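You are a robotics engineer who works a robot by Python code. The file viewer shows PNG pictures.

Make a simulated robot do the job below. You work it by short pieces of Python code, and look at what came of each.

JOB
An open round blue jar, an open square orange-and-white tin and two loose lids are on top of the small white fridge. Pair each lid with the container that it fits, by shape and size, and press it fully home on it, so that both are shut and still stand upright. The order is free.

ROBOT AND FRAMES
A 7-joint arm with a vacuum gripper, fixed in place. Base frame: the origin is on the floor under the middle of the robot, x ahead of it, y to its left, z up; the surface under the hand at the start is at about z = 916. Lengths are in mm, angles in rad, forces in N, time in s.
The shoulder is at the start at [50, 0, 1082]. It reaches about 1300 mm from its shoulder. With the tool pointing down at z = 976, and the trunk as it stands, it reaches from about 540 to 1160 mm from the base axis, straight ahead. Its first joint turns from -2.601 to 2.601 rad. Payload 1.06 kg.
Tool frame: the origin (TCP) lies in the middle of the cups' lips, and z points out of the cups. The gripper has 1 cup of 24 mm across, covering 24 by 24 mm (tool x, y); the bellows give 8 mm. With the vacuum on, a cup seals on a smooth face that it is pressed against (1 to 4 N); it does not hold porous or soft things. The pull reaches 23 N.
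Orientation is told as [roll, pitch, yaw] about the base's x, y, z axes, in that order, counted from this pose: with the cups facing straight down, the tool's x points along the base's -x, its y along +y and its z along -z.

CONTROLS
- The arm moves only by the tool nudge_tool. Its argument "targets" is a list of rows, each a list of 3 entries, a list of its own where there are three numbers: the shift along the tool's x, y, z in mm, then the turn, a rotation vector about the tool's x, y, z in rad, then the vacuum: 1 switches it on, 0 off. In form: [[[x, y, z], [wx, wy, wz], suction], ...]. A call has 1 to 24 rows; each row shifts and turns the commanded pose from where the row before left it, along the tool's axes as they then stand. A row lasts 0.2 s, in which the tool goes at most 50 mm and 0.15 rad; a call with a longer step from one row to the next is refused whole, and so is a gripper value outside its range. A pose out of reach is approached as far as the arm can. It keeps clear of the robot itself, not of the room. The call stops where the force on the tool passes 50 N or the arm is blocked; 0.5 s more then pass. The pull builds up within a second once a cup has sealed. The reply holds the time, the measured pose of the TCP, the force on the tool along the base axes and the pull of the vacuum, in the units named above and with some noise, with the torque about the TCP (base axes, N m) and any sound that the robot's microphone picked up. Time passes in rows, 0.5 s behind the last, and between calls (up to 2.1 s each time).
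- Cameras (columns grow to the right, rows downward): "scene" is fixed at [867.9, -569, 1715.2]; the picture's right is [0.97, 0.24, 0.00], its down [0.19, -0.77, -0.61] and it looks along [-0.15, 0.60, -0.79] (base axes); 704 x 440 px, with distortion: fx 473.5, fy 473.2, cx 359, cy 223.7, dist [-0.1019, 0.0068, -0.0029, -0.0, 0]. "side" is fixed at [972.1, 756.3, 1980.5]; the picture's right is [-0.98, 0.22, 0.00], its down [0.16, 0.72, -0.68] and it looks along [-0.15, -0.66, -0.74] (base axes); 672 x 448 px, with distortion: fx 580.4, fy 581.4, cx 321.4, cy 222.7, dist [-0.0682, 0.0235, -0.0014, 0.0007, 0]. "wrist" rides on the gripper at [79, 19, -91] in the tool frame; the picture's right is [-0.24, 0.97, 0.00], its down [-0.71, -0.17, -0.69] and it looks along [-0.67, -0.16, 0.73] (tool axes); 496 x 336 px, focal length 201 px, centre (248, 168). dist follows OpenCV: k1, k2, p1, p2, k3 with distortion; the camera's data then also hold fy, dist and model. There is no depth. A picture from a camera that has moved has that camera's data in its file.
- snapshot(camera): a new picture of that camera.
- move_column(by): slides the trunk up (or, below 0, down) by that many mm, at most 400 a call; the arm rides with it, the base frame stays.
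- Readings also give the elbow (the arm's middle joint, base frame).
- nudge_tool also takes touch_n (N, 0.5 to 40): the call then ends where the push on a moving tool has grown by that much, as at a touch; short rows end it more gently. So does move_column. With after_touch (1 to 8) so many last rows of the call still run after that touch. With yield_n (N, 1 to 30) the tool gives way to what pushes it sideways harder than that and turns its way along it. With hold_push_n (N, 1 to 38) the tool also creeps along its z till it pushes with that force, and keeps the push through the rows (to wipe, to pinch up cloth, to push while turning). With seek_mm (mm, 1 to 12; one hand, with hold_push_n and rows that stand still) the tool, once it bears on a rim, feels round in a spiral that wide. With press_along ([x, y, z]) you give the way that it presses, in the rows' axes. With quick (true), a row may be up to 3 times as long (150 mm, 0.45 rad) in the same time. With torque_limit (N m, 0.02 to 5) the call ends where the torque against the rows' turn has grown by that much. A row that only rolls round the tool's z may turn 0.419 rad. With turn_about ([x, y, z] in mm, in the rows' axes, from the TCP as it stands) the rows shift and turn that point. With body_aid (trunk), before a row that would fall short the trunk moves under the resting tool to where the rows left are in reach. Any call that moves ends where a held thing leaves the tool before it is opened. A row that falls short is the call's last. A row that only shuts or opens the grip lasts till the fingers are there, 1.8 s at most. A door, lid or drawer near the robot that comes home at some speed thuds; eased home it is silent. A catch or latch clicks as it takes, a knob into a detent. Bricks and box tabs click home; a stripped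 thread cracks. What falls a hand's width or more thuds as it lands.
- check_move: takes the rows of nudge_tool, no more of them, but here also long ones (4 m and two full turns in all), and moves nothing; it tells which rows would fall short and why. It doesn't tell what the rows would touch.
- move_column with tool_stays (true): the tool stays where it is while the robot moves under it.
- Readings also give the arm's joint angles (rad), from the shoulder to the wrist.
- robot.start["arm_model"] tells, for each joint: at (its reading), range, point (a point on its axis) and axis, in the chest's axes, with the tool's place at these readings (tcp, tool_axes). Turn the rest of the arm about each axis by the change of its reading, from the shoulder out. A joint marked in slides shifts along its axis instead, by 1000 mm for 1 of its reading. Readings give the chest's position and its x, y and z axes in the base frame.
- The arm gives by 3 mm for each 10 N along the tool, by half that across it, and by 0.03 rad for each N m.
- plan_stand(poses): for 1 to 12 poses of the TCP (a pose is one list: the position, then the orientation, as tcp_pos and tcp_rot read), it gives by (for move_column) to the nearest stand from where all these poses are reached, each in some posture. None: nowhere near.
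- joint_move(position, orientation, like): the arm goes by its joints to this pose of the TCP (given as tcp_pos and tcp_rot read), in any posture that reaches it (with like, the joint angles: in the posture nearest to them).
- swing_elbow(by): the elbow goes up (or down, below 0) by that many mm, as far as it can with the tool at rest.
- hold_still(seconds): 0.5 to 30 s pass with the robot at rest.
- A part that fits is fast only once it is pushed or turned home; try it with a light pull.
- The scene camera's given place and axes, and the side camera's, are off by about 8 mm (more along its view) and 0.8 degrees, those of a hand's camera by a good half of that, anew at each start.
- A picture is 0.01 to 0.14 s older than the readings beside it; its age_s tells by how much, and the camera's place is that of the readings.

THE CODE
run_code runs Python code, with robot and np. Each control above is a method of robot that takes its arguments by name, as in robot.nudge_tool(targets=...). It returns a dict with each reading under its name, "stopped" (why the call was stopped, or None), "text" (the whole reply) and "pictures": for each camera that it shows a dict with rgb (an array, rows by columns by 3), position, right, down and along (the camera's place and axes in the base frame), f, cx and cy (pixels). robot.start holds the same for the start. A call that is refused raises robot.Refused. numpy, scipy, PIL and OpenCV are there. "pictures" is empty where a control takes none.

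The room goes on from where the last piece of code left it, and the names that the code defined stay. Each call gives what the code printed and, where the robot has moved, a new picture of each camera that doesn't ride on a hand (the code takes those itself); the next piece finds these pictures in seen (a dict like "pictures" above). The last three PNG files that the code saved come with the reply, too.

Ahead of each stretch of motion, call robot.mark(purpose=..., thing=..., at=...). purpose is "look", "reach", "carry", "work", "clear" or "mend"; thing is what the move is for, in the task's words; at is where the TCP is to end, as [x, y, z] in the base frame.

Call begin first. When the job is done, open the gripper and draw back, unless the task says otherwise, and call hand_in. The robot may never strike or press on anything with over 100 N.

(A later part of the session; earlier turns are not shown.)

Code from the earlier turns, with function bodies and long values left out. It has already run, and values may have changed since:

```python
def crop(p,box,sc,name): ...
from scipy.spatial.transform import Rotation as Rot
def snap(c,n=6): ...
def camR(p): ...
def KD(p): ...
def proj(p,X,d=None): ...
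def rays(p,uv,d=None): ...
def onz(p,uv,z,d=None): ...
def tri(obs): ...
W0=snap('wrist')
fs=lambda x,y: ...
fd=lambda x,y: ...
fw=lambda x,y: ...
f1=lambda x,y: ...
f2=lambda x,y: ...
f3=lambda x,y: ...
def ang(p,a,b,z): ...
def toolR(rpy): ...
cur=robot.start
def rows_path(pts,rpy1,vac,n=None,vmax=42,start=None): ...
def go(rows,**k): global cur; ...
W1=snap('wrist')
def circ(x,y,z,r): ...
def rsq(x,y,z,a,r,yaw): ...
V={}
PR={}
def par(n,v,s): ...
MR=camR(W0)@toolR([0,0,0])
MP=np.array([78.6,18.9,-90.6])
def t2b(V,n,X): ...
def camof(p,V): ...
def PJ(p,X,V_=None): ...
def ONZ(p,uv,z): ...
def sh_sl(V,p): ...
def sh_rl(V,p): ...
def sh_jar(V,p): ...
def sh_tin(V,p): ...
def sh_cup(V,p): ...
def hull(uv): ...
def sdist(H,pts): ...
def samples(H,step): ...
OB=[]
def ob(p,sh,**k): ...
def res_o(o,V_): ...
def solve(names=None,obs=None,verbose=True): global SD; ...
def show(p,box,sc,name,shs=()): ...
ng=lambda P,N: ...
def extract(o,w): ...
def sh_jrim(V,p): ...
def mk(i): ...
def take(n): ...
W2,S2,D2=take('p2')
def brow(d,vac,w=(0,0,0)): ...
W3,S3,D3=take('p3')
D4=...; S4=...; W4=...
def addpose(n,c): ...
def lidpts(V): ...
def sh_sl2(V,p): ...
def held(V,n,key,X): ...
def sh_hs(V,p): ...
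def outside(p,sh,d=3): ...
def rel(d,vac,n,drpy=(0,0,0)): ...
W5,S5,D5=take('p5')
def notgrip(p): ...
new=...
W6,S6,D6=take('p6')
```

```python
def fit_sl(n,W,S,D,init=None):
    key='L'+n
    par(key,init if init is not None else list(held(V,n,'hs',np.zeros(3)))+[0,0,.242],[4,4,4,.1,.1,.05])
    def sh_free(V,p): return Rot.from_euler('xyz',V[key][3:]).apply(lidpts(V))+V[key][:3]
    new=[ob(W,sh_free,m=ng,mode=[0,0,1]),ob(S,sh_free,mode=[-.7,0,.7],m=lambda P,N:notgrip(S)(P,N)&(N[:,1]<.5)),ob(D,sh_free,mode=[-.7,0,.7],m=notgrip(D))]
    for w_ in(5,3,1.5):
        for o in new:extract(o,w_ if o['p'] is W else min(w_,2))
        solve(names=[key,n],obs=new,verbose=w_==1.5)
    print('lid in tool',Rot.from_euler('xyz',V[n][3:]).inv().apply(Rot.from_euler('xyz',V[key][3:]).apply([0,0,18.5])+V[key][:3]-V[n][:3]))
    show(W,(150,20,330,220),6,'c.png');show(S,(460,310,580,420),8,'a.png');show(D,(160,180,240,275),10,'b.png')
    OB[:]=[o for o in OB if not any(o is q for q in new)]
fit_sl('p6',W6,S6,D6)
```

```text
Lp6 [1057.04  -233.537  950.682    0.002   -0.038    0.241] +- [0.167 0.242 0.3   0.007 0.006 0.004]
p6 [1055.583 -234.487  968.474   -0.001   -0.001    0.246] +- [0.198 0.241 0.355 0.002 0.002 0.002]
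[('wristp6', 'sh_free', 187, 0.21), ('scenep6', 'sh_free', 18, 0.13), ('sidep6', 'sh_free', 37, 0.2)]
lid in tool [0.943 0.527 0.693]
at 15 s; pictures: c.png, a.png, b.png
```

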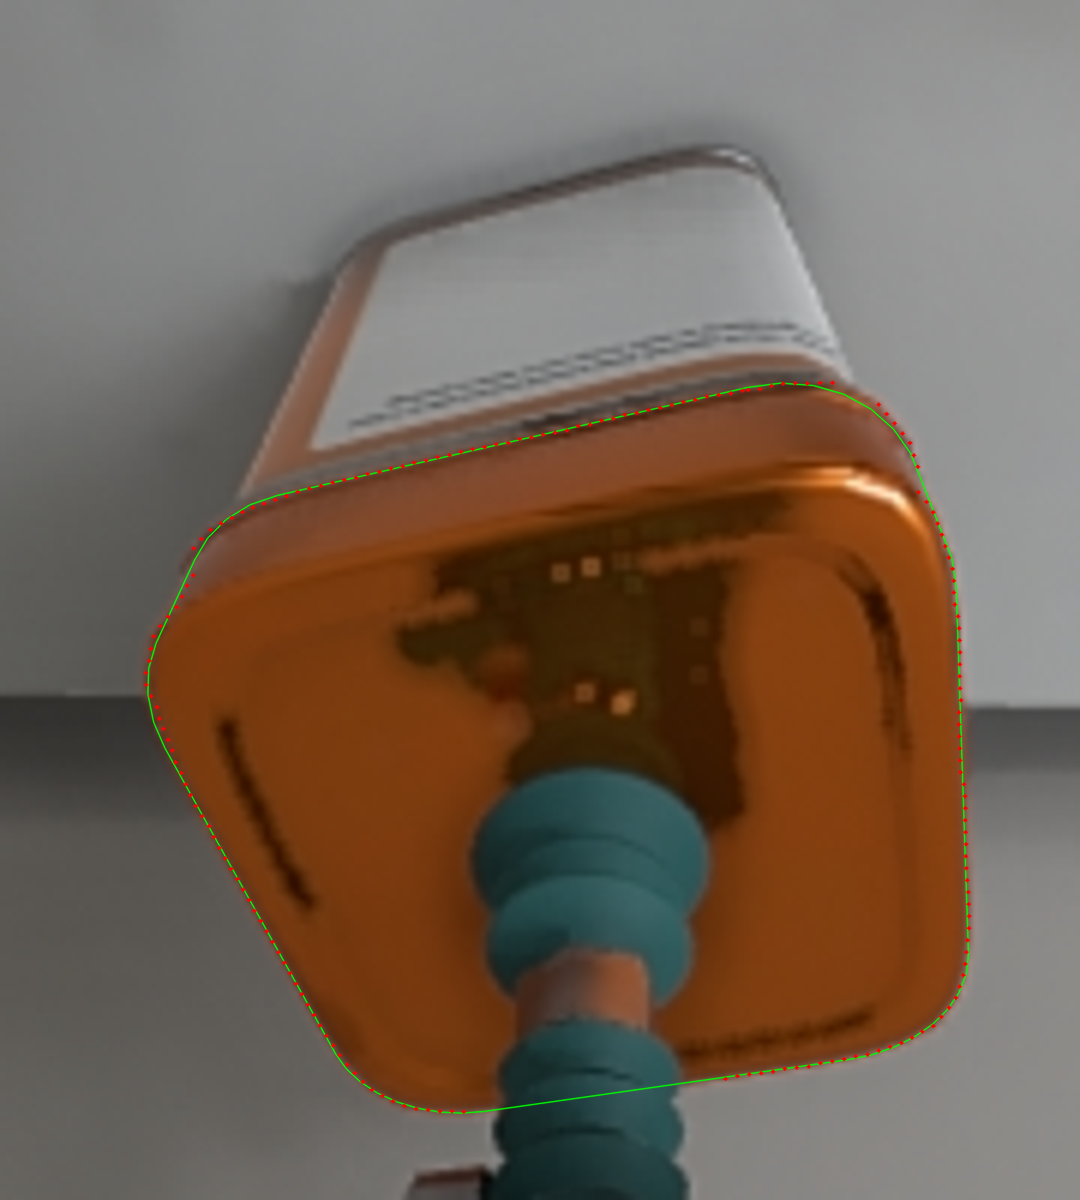

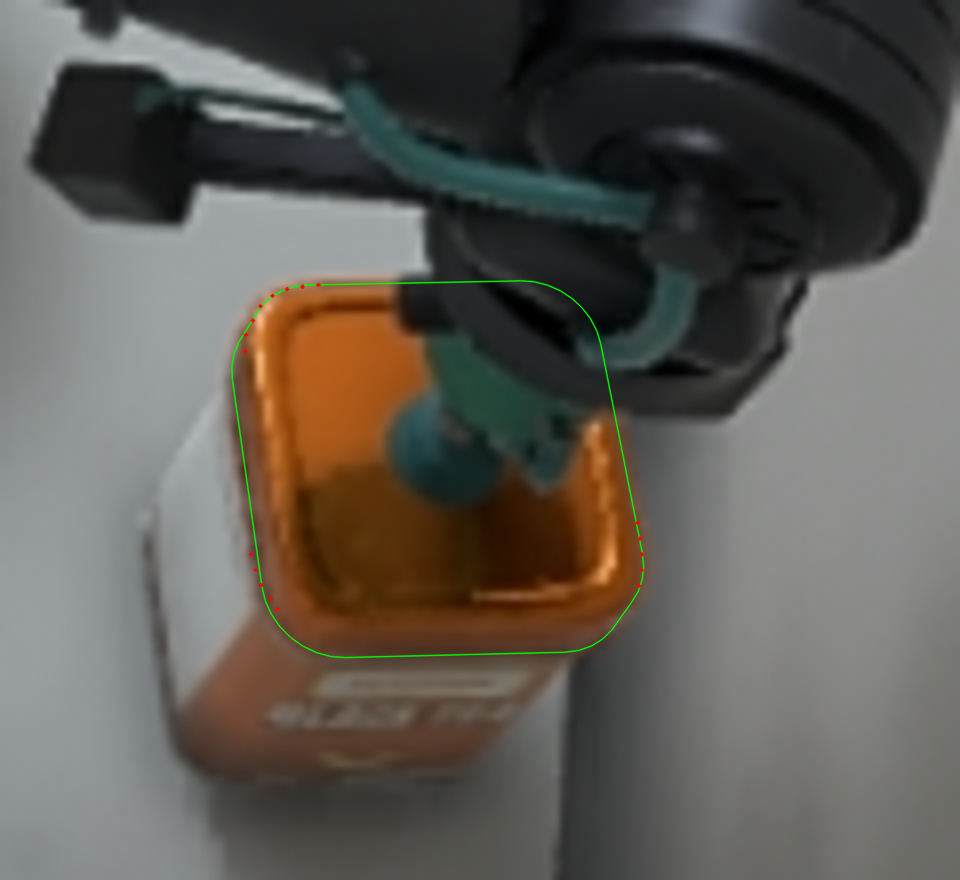

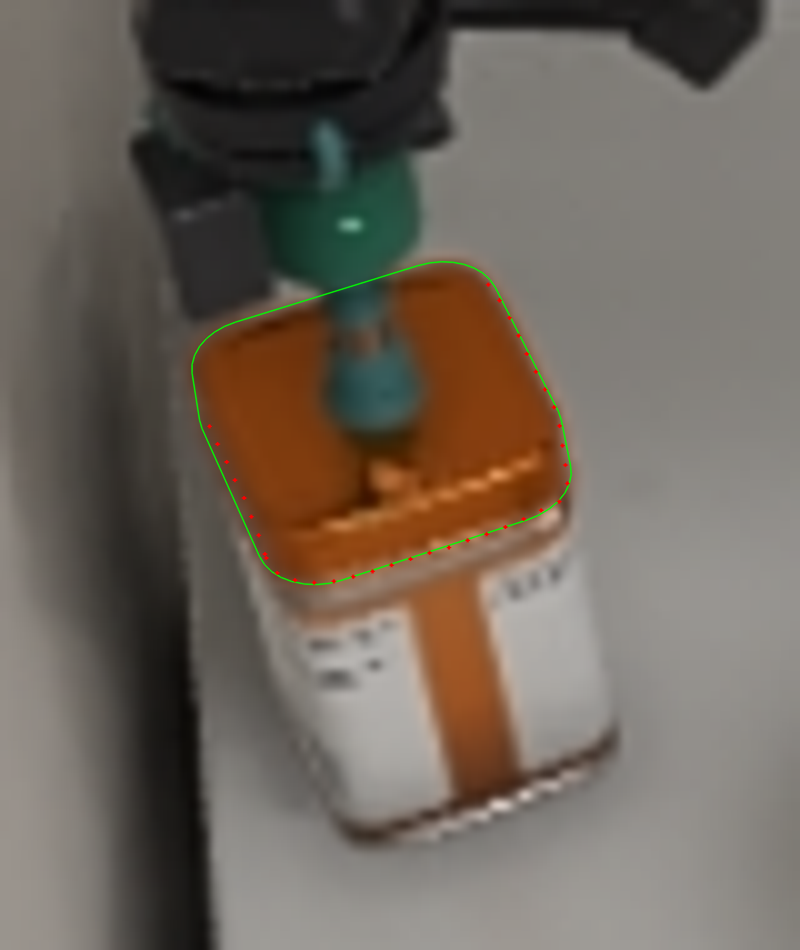

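```python
robot.mark(purpose='work',thing='square lid, press home on the tin',at=[1056.8,-233.9,964])
go([brow([1.1,.5,0],1)]+[brow([0,0,0],1)]*7,hold_push_n=30)
W7,S7,D7=take('p7')
fit_sl('p7',W7,S7,D7,[1056.7,-233.4,947.5,0,0,.241])
```

```text
t: 17.2
tcp_pos: [1056.9, -234.9, 956.9]
tcp_rot: [-0.002, -0.003, 0.246]
ft_force: [4.5, -0.1, 26.5]
mean force: [2.94, -1.12, 20.69]
torque: [-0.01, 0.19, 0.0]
pull: 23.1
joint angles: [0.227, 1.634, 0.279, 0.279, 0.0, -1.632, -0.475]
elbow: [963.8, -209.5, 1142.9]
joints allow a turn about the tool's z of: [3.491, -2.443]
trunk travel left (down, up): [-577.0, 133.0]
chest position: [-1.8, -0.4, 1082.1]
chest axes: [[1.0, 0.0001, 0.0023], [-0.0001, 1.0, -0.0006], [-0.0023, 0.0006, 1.0]]
heard: snap
Lp7 [1056.628 -234.092  948.296    0.007    0.003    0.243] +- [0.157 0.246 0.307 0.007 0.006 0.004]
p7 [1056.607 -234.759  957.535   -0.002   -0.003    0.246] +- [0.188 0.246 0.352 0.002 0.002 0.002]
[('wristp7', 'sh_free', 188, 0.18), ('scenep7', 'sh_free', 24, 0.15), ('sidep7', 'sh_free', 36, 0.27)]
lid in tool [0.274 0.489 9.261]
at 17 s; pictures: scene, side, c.png, a.png, b.png
```

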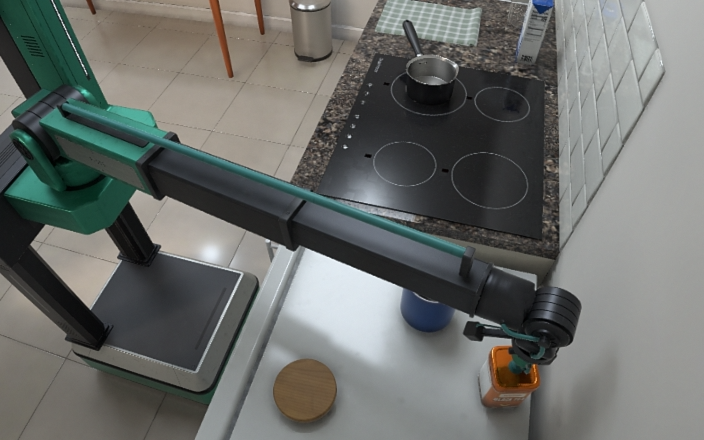

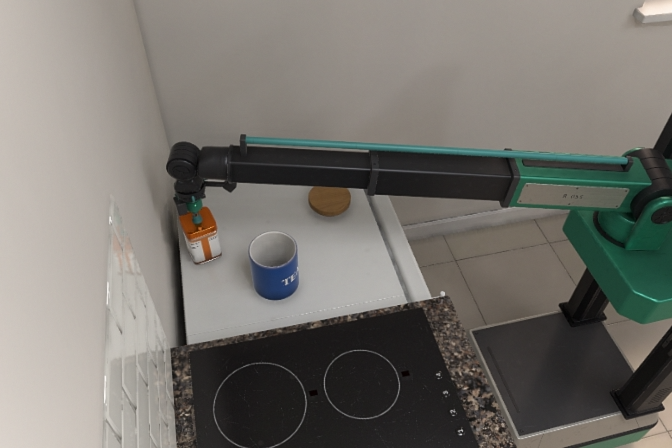

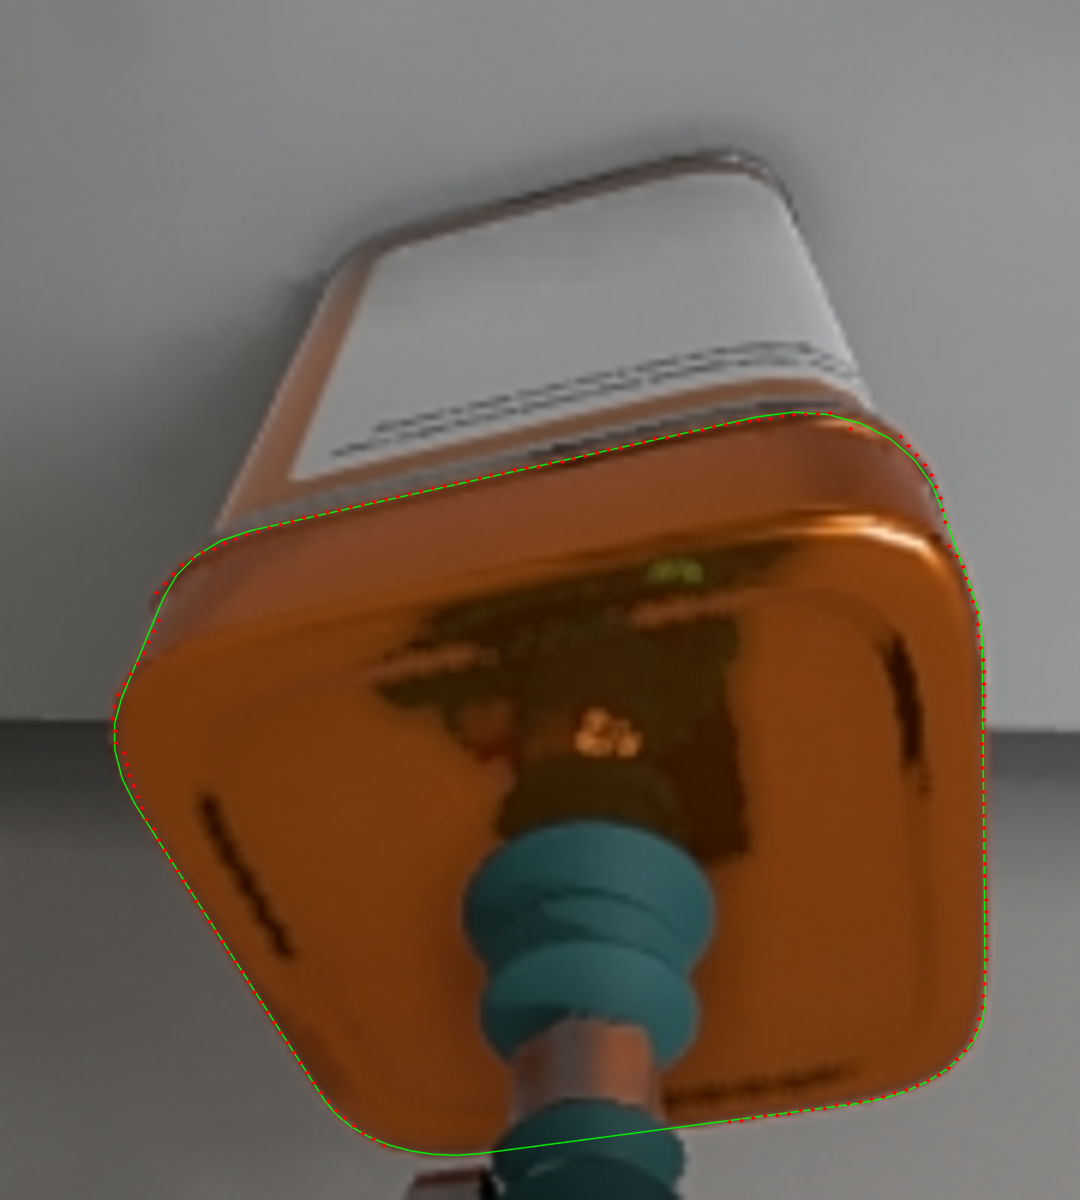

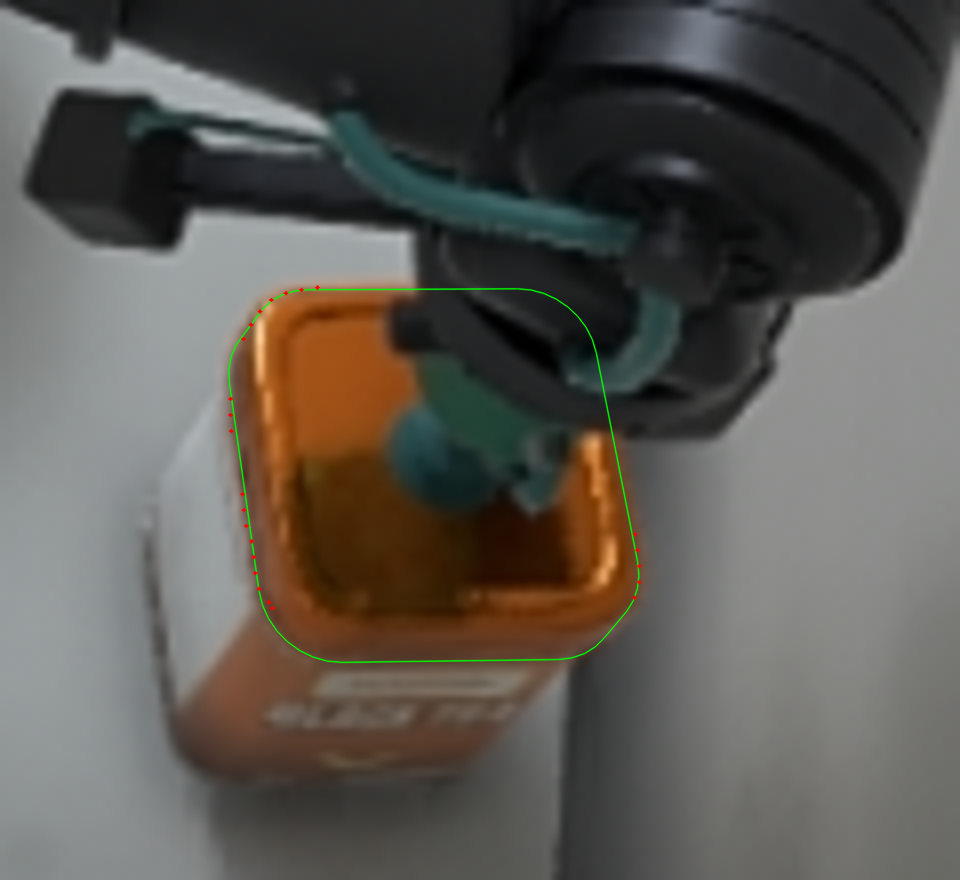

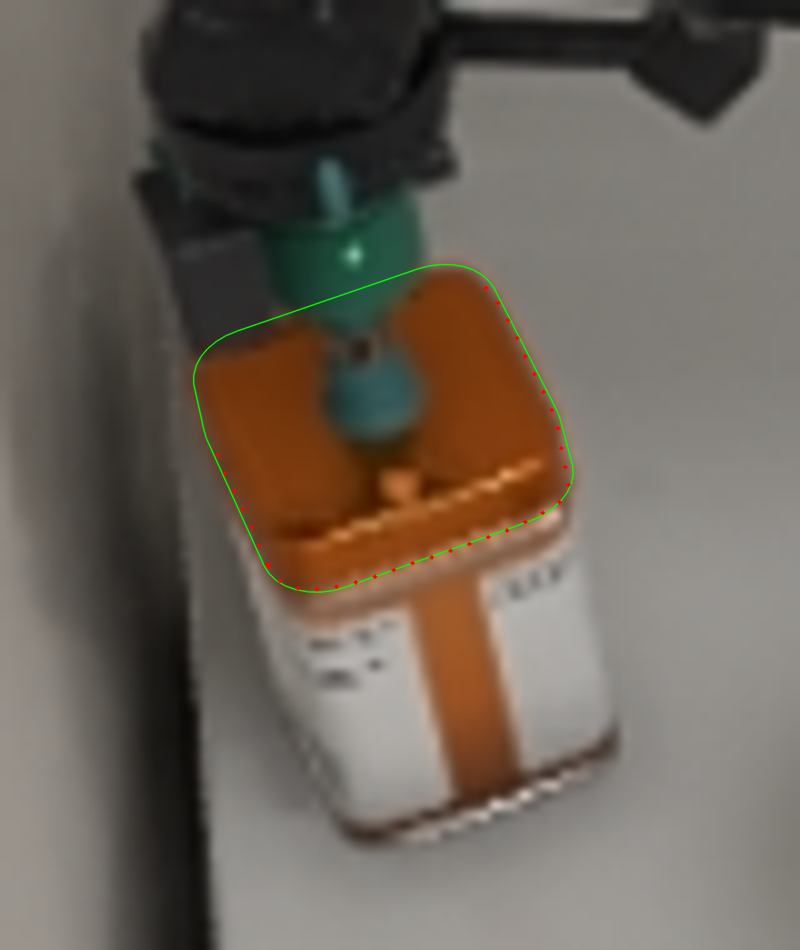

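```python
robot.mark(purpose='work',thing='square lid, light pull to check',at=[1056.8,-234.5,968.5])
go([brow([0,0,d],1) for d in(5,6,5,2.5,1.5)]+[brow([0,0,0],1)]*3)
W8,S8,D8=take('p8')
fit_sl('p8',W8,S8,D8)
```

```text
t: 18.9
tcp_pos: [1058.4, -233.3, 960.3]
tcp_rot: [0.0, 0.0, 0.247]
ft_force: [-0.7, 0.5, -2.9]
mean force: [0.1, 0.01, -2.91]
torque: [0.01, -0.01, -0.05]
pull: 22.4
joint angles: [0.227, 1.641, 0.278, 0.278, 0.002, -1.637, -0.473]
elbow: [958.2, -211.0, 1145.3]
joints allow a turn about the tool's z of: [3.491, -2.443]
trunk travel left (down, up): [-578.0, 132.0]
chest position: [1.1, 0.3, 1082.5]
chest axes: [[1.0, 0.0001, -0.0002], [-0.0001, 1.0, 0.0], [0.0002, 0.0, 1.0]]
Lp8 [1058.309 -231.167  948.321    0.108   -0.054    0.26 ] +- [0.188 0.252 0.298 0.009 0.01  0.005]
p8 [1059.989 -233.322  962.244   -0.       0.       0.247] +- [0.221 0.236 0.403 0.002 0.002 0.002]
[('wristp8', 'sh_free', 128, 0.34), ('scenep8', 'sh_free', 20, 0.16), ('sidep8', 'sh_free', 35, 0.29)]
lid in tool [-2.071  0.484  4.441]
at 19 s; pictures: scene, side, c.png, a.png, b.png
```

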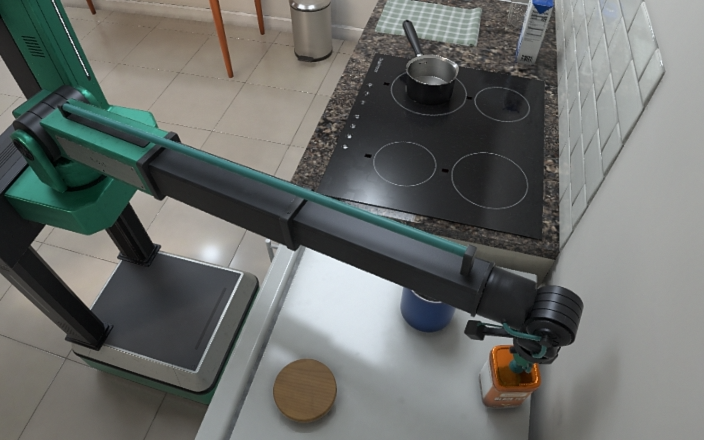

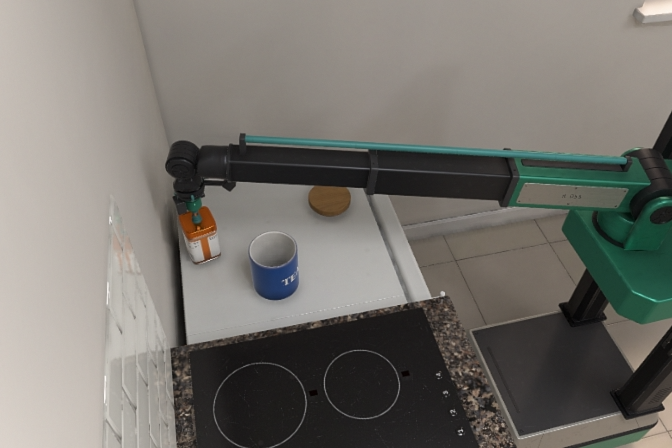

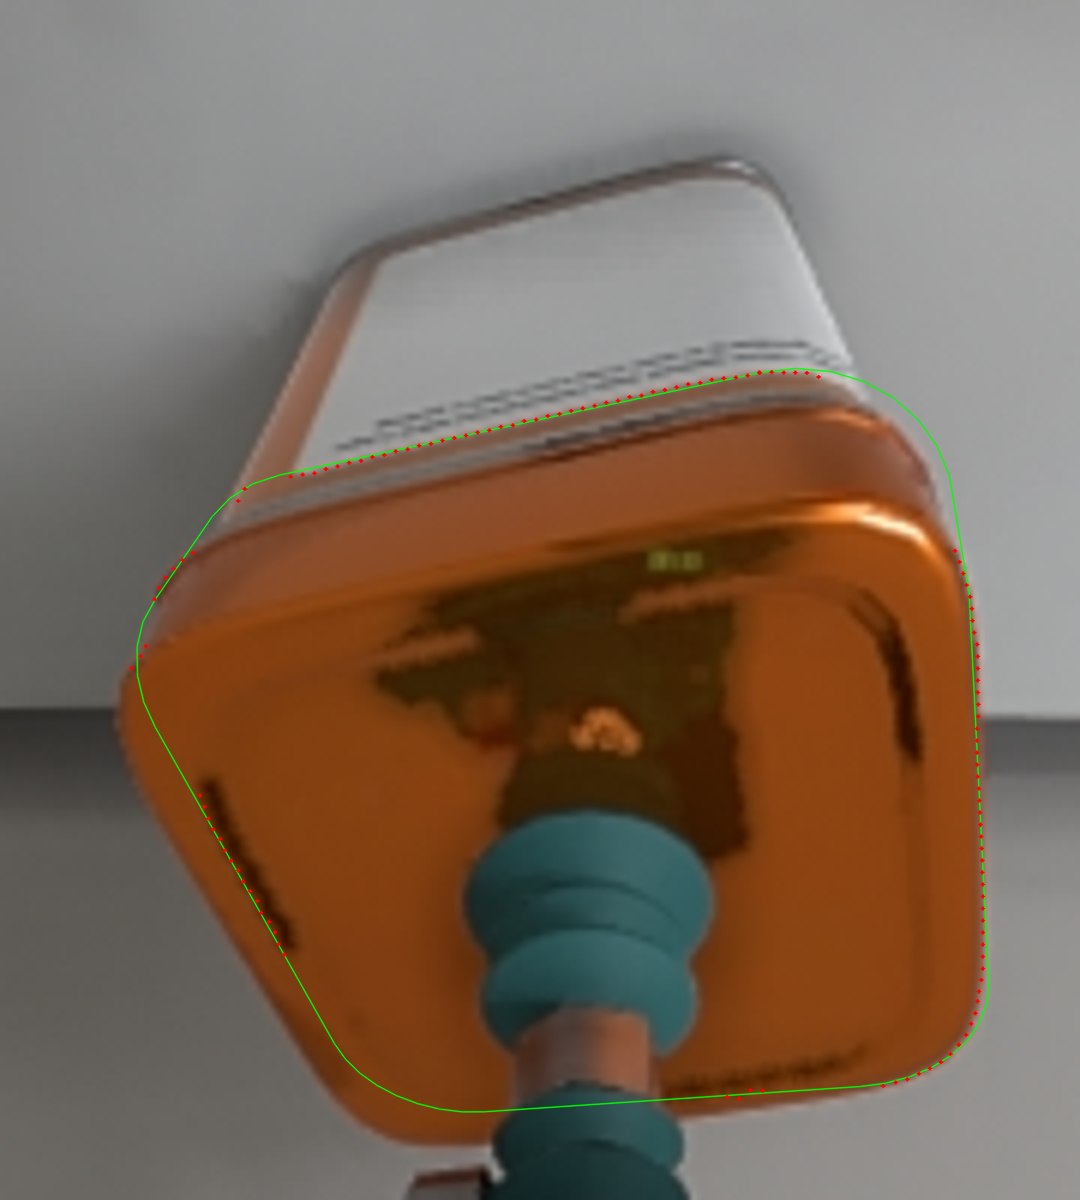

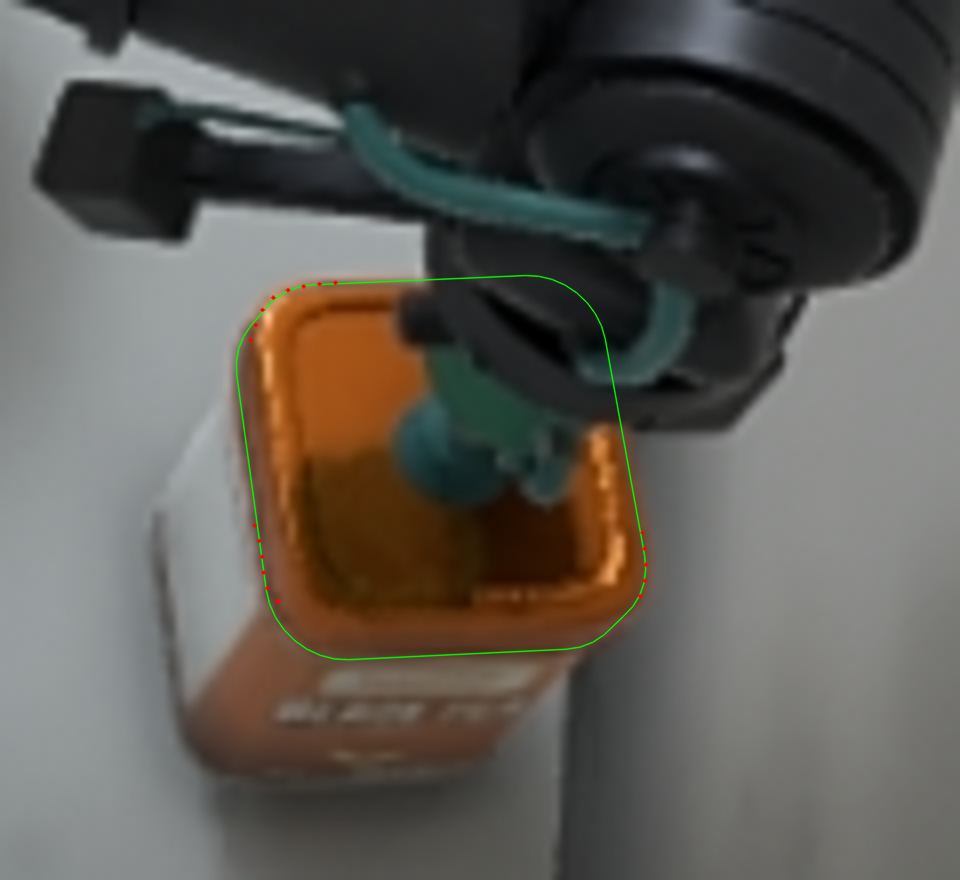

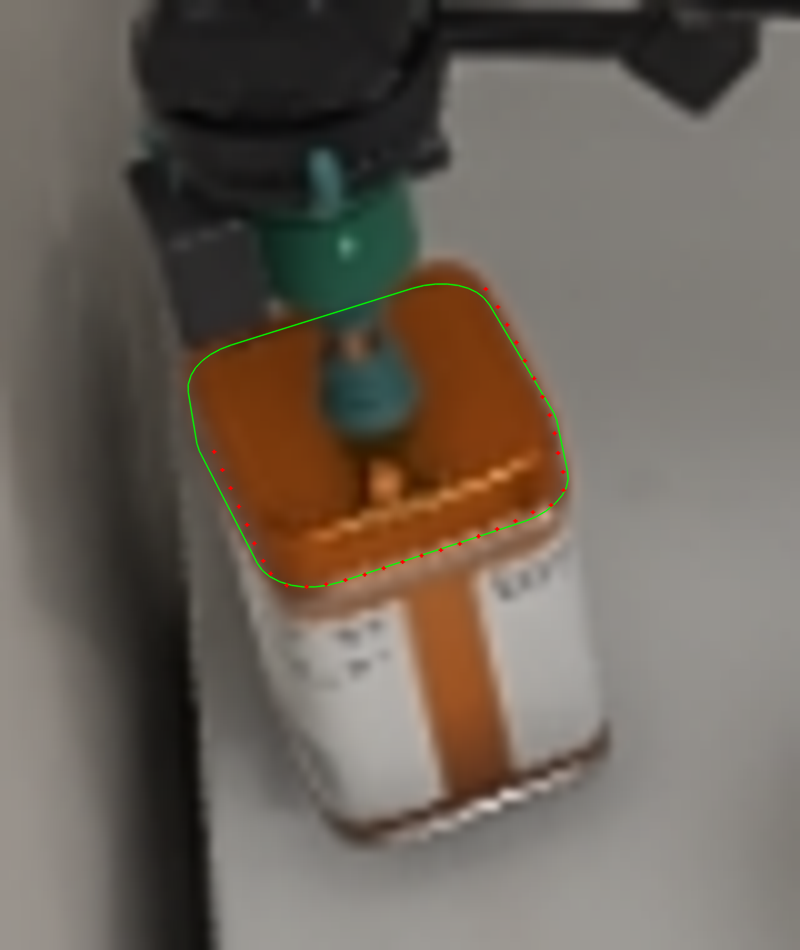

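```python
for k in['Lp6','Lp7','Lp8','p6','p7','p8']: globals().setdefault('OLD',{})[k]=V.pop(k)
robot.mark(purpose='clear',thing='square lid on the tin',at=[1058.4,-233.3,972])
go([brow([0,0,-1.5],1),brow([0,0,-1.2],1),brow([0,0,0],1),brow([0,0,0],0),brow([0,0,0],0),brow([0,0,0],0)])
if cur['pull']<2:
    rows=rows_path([[1058,-233,1060],[960,-270,1060],[712,-330,1020],[710.3,-330,895]],[0,0,.246],0)
    ck=robot.check_move(targets=rows)['text'];print(len(rows),ck)
    robot.mark(purpose='reach',thing='round lid',at=[710.3,-330,877])
    go(rows)
    W9,S9,D9=take('p9')
    new=[ob(W9,sh_rl,m=ng,mode=[0,0,1]),ob(W9,sh_jar,mode=[1,0,0],m=lambda P,N:ng(P,N)&(N[:,1]<.3))]
    for w_ in(4,2,1.5):
        for o in new:extract(o,w_)
        solve(verbose=False)
    print(V['p9'],V['rl'],V['rls'],V['zt'],V['jar'],V['jars'])
    show(W9,(0,0,496,336),3,'c.png');show(S9,(460,310,580,420),8,'a.png');show(D9,(160,180,240,275),10,'b.png')
```

```text
t: 20.6
tcp_pos: [1058.8, -233.1, 960.5]
tcp_rot: [-0.002, -0.002, 0.247]
ft_force: [1.5, 1.2, 4.6]
mean force: [1.51, 0.13, 3.45]
torque: [-0.01, 0.04, -0.03]
pull: 0.1
joint angles: [0.227, 1.639, 0.279, 0.279, 0.0, -1.637, -0.473]
elbow: [959.8, -211.4, 1146.8]
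joints allow a turn about the tool's z of: [3.491, -2.443]
trunk travel left (down, up): [-578.0, 132.0]
chest position: [0.6, 0.4, 1082.5]
chest axes: [[1.0, 0.0, 0.0003], [0.0, 1.0, -0.0001], [-0.0003, 0.0001, 1.0]]
17 every row is in reach
t: 24.4
tcp_pos: [709.1, -330.1, 893.9]
tcp_rot: [0.0, -0.002, 0.247]
ft_force: [0.1, -0.8, -1.2]
torque: [0.03, 0.0, -0.01]
pull: 0.2
joint angles: [0.464, 1.576, 0.127, 0.127, 0.002, -1.573, -0.71]
elbow: [618.0, -287.5, 1083.8]
joints allow a turn about the tool's z of: [3.665, -2.269]
trunk travel left (down, up): [-578.0, 132.0]
chest position: [0.9, 0.3, 1082.5]
chest axes: [[1.0, 0.0, 0.0], [0.0, 1.0, 0.0], [0.0, 0.0, 1.0]]
[ 708.693 -329.879  893.259    0.      -0.002    0.246] [ 710.424 -329.818] [57.014 26.647 16.776  1.316] [850.098] [896.213 -98.432] [ 54.775 122.626   1.407   2.191  51.564]
at 24 s; pictures: scene, side, c.png, a.png, b.png
```

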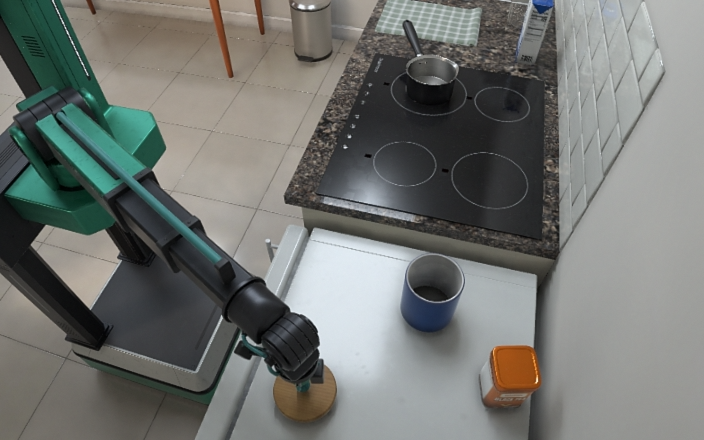

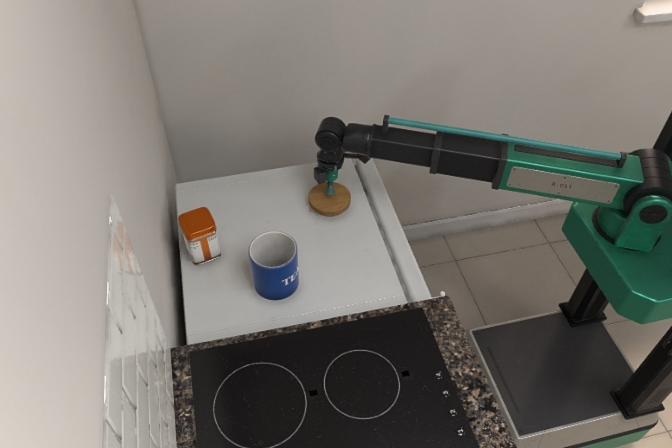

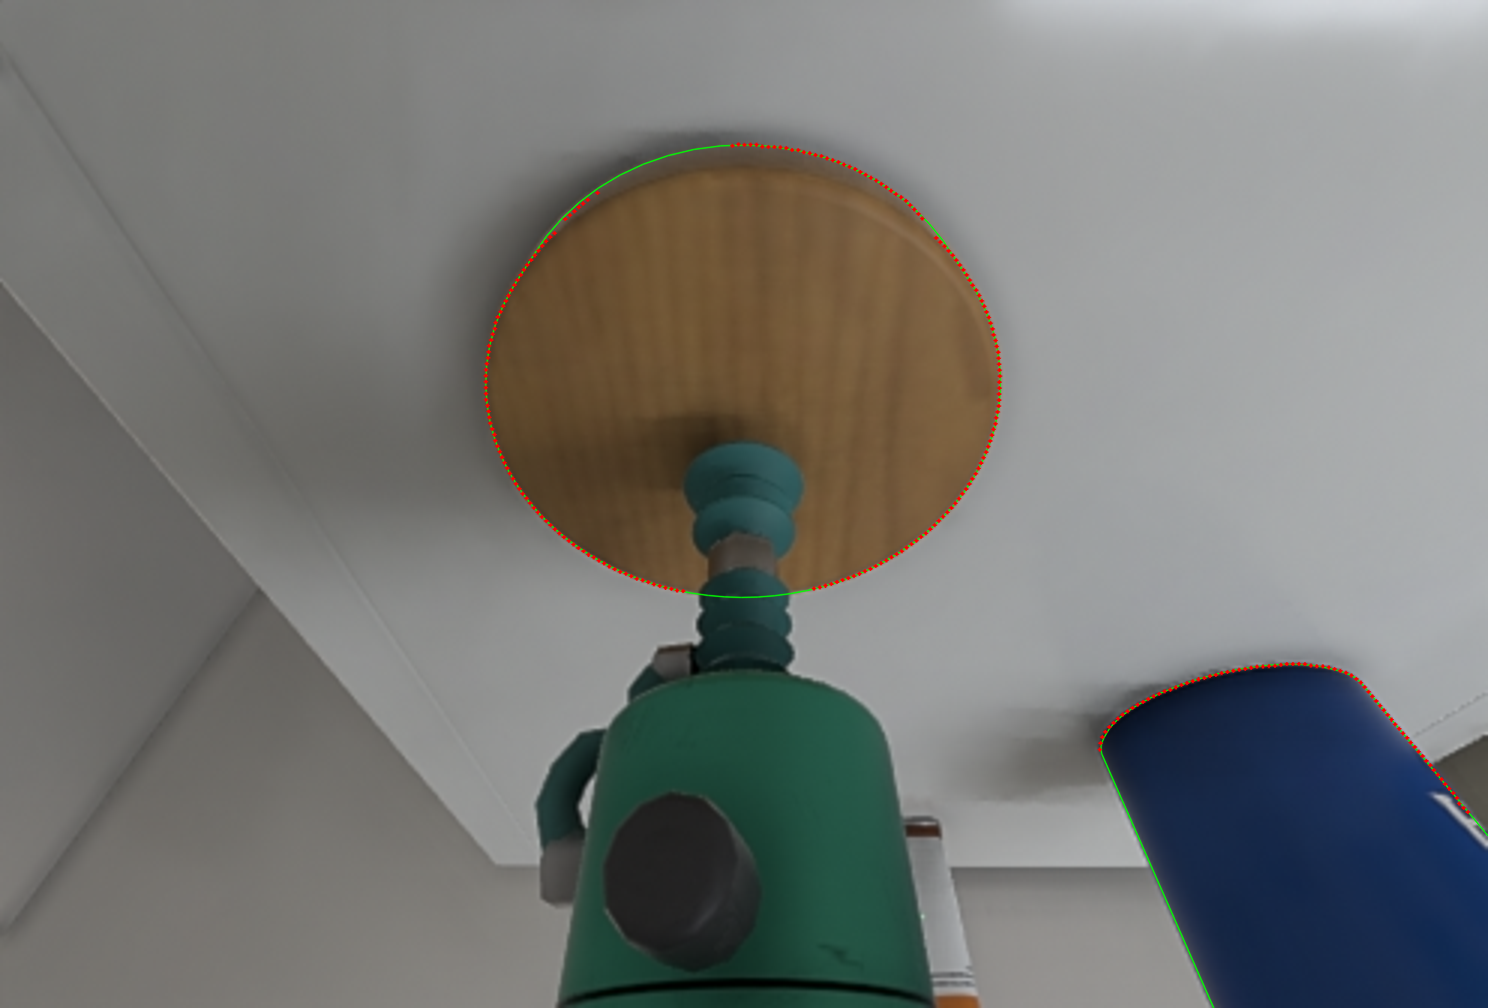

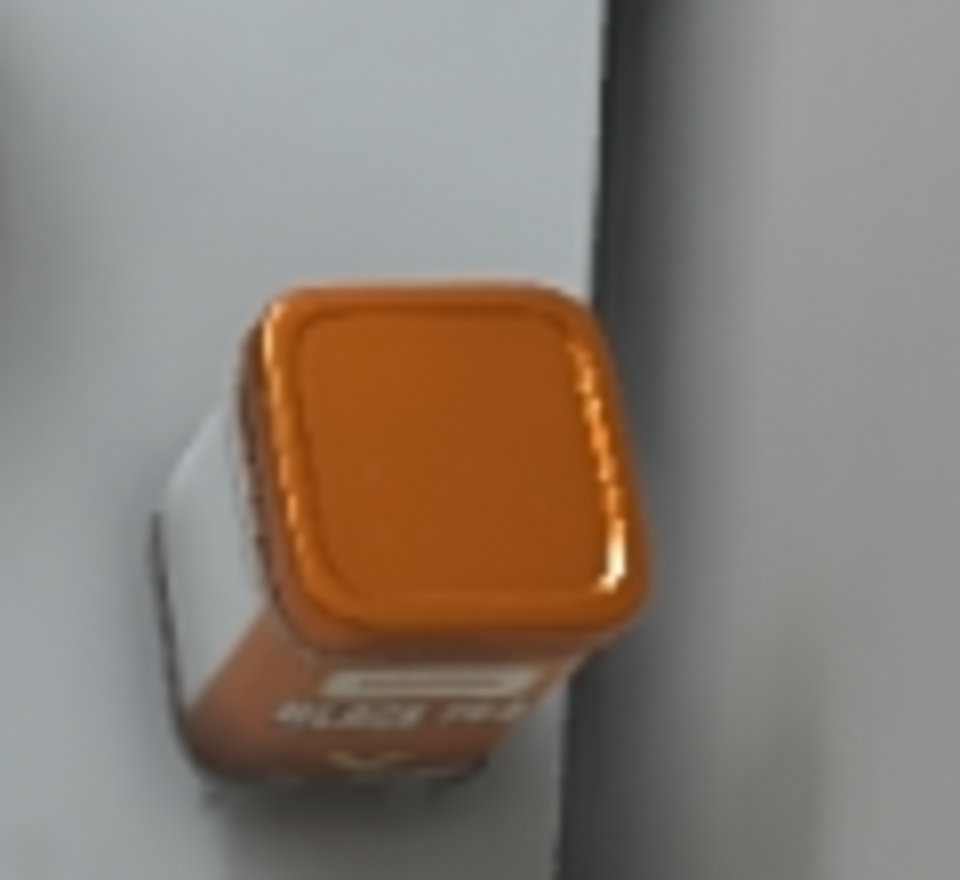

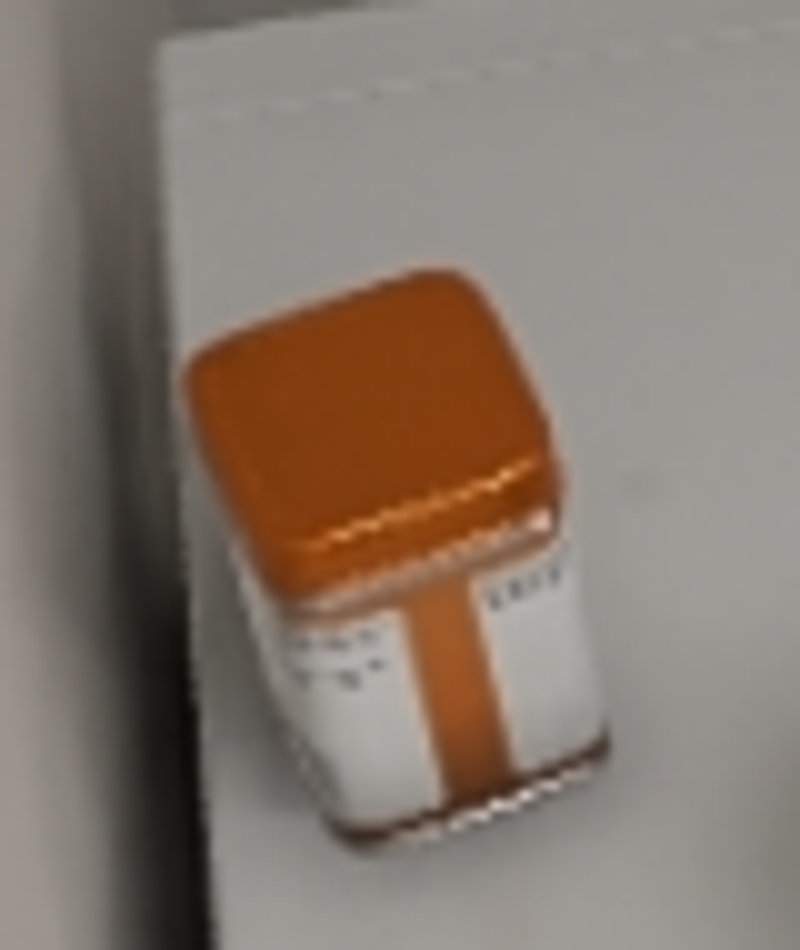

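```python
go([brow([1,0,-5],0,[0,.001,0]),brow([.6,0,-5],1),brow([0,0,-3],1)]+[brow([0,0,-2],1)]*7,touch_n=3)
W10,S10,D10=take('p10');show(W10,(100,30,400,260),4,'c.png',[sh_rl,sh_cup])
```

```text
t: 26.2
tcp_pos: [710.2, -329.4, 877.0]
tcp_rot: [0.0, 0.0, 0.247]
ft_force: [-1.3, -0.4, -0.2]
torque: [-0.01, 0.01, 0.05]
pull: 23.1
joint angles: [0.463, 1.555, 0.129, 0.129, 0.002, -1.552, -0.709]
elbow: [619.9, -284.3, 1071.2]
joints allow a turn about the tool's z of: [3.665, -2.269]
trunk travel left (down, up): [-577.0, 133.0]
chest position: [0.8, 0.3, 1082.4]
chest axes: [[1.0, 0.0, 0.0001], [0.0, 1.0, 0.0], [-0.0001, 0.0, 1.0]]
stopped in row 7: the force on the tool changed by as much as was asked; the commanded pose now lies on the row's line, as far along as the tool got
at 26 s; pictures: scene, side, c.png
```

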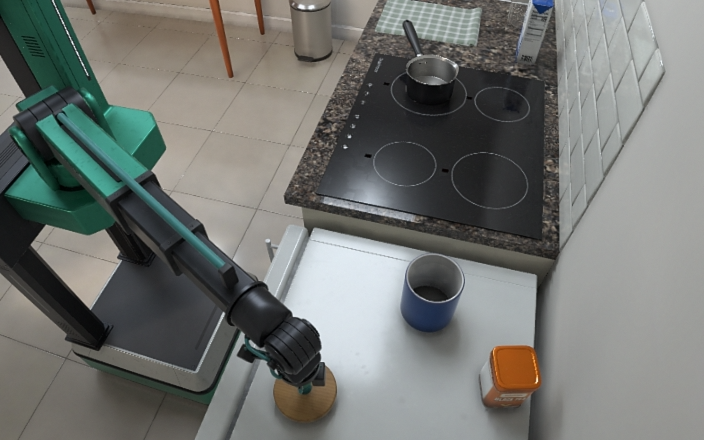

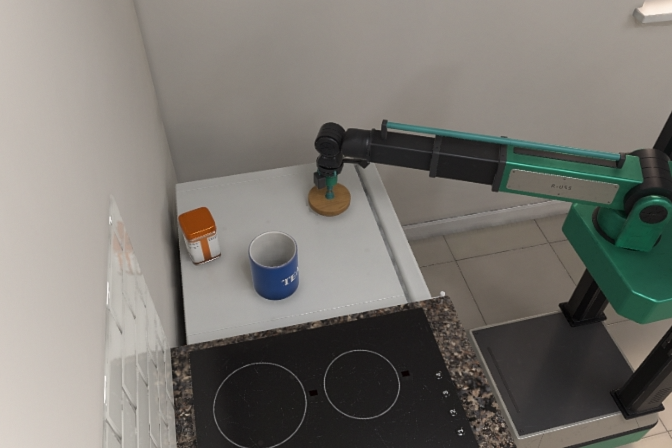

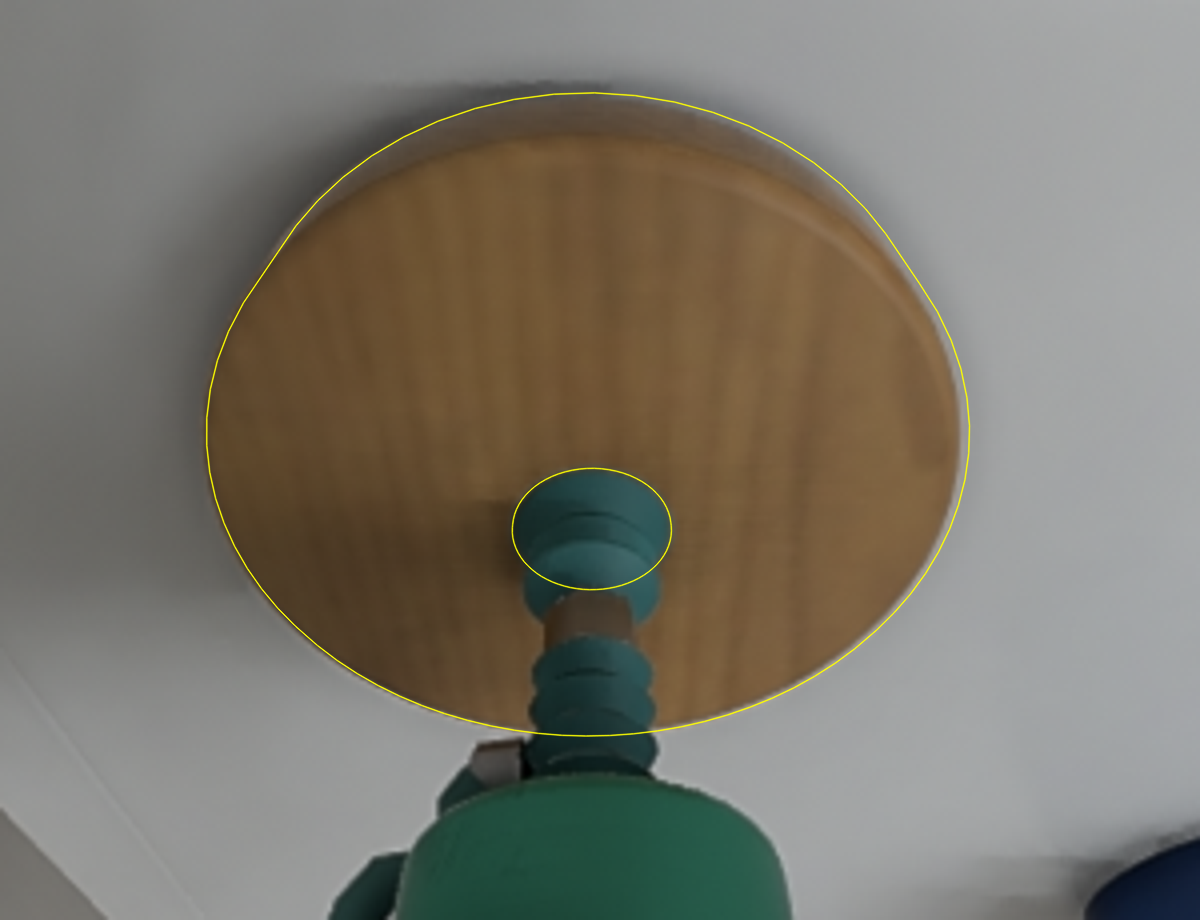

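```python
o=ob(W10,sh_rl,m=ng,mode=[0,0,1])
for w_ in(3,1.5):
    extract(o,w_);solve(names=['p10'],obs=[o],verbose=False)
off=np.r_[V['rl'],V['zt'][0]+V['rls'][1]]-V['p10'][:3];print(V['p10'],off)
tgt=[V['jar'][0]-off[0],V['jar'][1]-off[1],1040]
ctrl=[[710,-329,1040],[780,-245,1085],tgt]
P=np.array([cur['tcp_pos']]+ctrl);t=np.linspace(0,1,11)[:,None];C=(1-t)**3*P[0]+3*(1-t)**2*t*P[1]+3*(1-t)*t*t*P[2]+t**3*P[3]
print(np.c_[C,np.linalg.norm(C[:,:2]-V['jar'],axis=1)].round())
rows=rows_path(ctrl,[0,0,.247],1,vmax=38)
ck=robot.check_move(targets=rows)['text'];print(len(rows),ck)
if 'every row' in ck:
    robot.mark(purpose='carry',thing='round lid',at=[tgt[0],tgt[1],1000])
    go(rows)
    W11,S11,D11=take('p11')
    par('hr',list(Rot.from_euler('z',-.247).apply(off))+[0,0,0],[1,1,1,.004,.004,.001])
    def rlpts(V):
        r,h,t,e=V['rls'];return np.vstack([circ(0,0,-t,r),circ(0,0,-e,r),circ(0,0,0,r-e)])
    def sh_hr(V,p): return held(V,p['pose'],'hr',rlpts(V))
    new=[ob(W11,sh_hr,m=ng,mode=[0,0,1]),ob(W11,sh_jrim,mode='ridge',m=outside(W11,sh_hr)),ob(W11,sh_jar,mode=[1,0,0],m=outside(W11,sh_hr)),
      ob(S11,sh_hr,mode=[0,0,1],m=lambda P,N:notgrip(S11)(P,N)&outside(S11,sh_jar,2)(P,N)),ob(D11,sh_hr,mode=[0,0,1],m=lambda P,N:notgrip(D11)(P,N)&outside(D11,sh_jar,2)(P,N))]
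    for w_ in(4,2,1.5):
        for o in new:extract(o,w_ if o['p'] is W11 else min(w_,2))
        solve(verbose=False)
    print(V['p11'],V['hr'],'jar',V['jar'],V['jars'],V['zt'],'lid',held(V,'p11','hr',np.array([0,0,-26.6])))
    show(W11,(100,0,400,240),4,'c.png');show(S11,(380,200,500,340),7,'a.png');show(D11,(225,180,325,305),8,'b.png')
```

```text
[ 709.542 -328.561  877.561    0.001   -0.       0.247] [ 0.882 -1.256 -0.817]
[[ 710. -329.  877.  297.]
 [ 712. -327.  922.  293.]
 [ 718. -319.  961.  284.]
 [ 728. -307.  993.  268.]
 [ 742. -290. 1018.  246.]
 [ 759. -269. 1036.  218.]
 [ 780. -243. 1049.  185.]
 [ 804. -212. 1055.  146.]
 [ 832. -178. 1056.  102.]
 [ 862. -140. 1051.   53.]
 [ 895.  -97. 1040.    2.]]
17 every row is in reach
t: 30.0
tcp_pos: [897.3, -96.4, 1040.4]
tcp_rot: [0.0, -0.002, 0.247]
ft_force: [0.1, 0.2, -0.5]
torque: [-0.05, -0.04, 0.0]
pull: 23.0
joint angles: [0.115, 1.747, 0.192, 0.192, 0.0, -1.745, -0.361]
elbow: [799.8, -84.8, 1216.6]
joints allow a turn about the tool's z of: [3.316, -2.618]
trunk travel left (down, up): [-577.0, 133.0]
chest position: [0.9, 0.3, 1082.5]
chest axes: [[1.0, 0.0, 0.0], [0.0, 1.0, 0.0], [0.0, 0.0, 1.0]]
[ 896.482  -97.627 1041.44    -0.003   -0.005    0.247] [ 0.911 -1.946 -0.956  0.001  0.001 -0.   ] jar [896.405 -98.357] [ 55.077 122.641   1.192   2.473  51.436] [850.01] lid [ 897.953  -99.317 1013.894]
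at 30 s; pictures: scene, side, c.png, a.png, b.png
```

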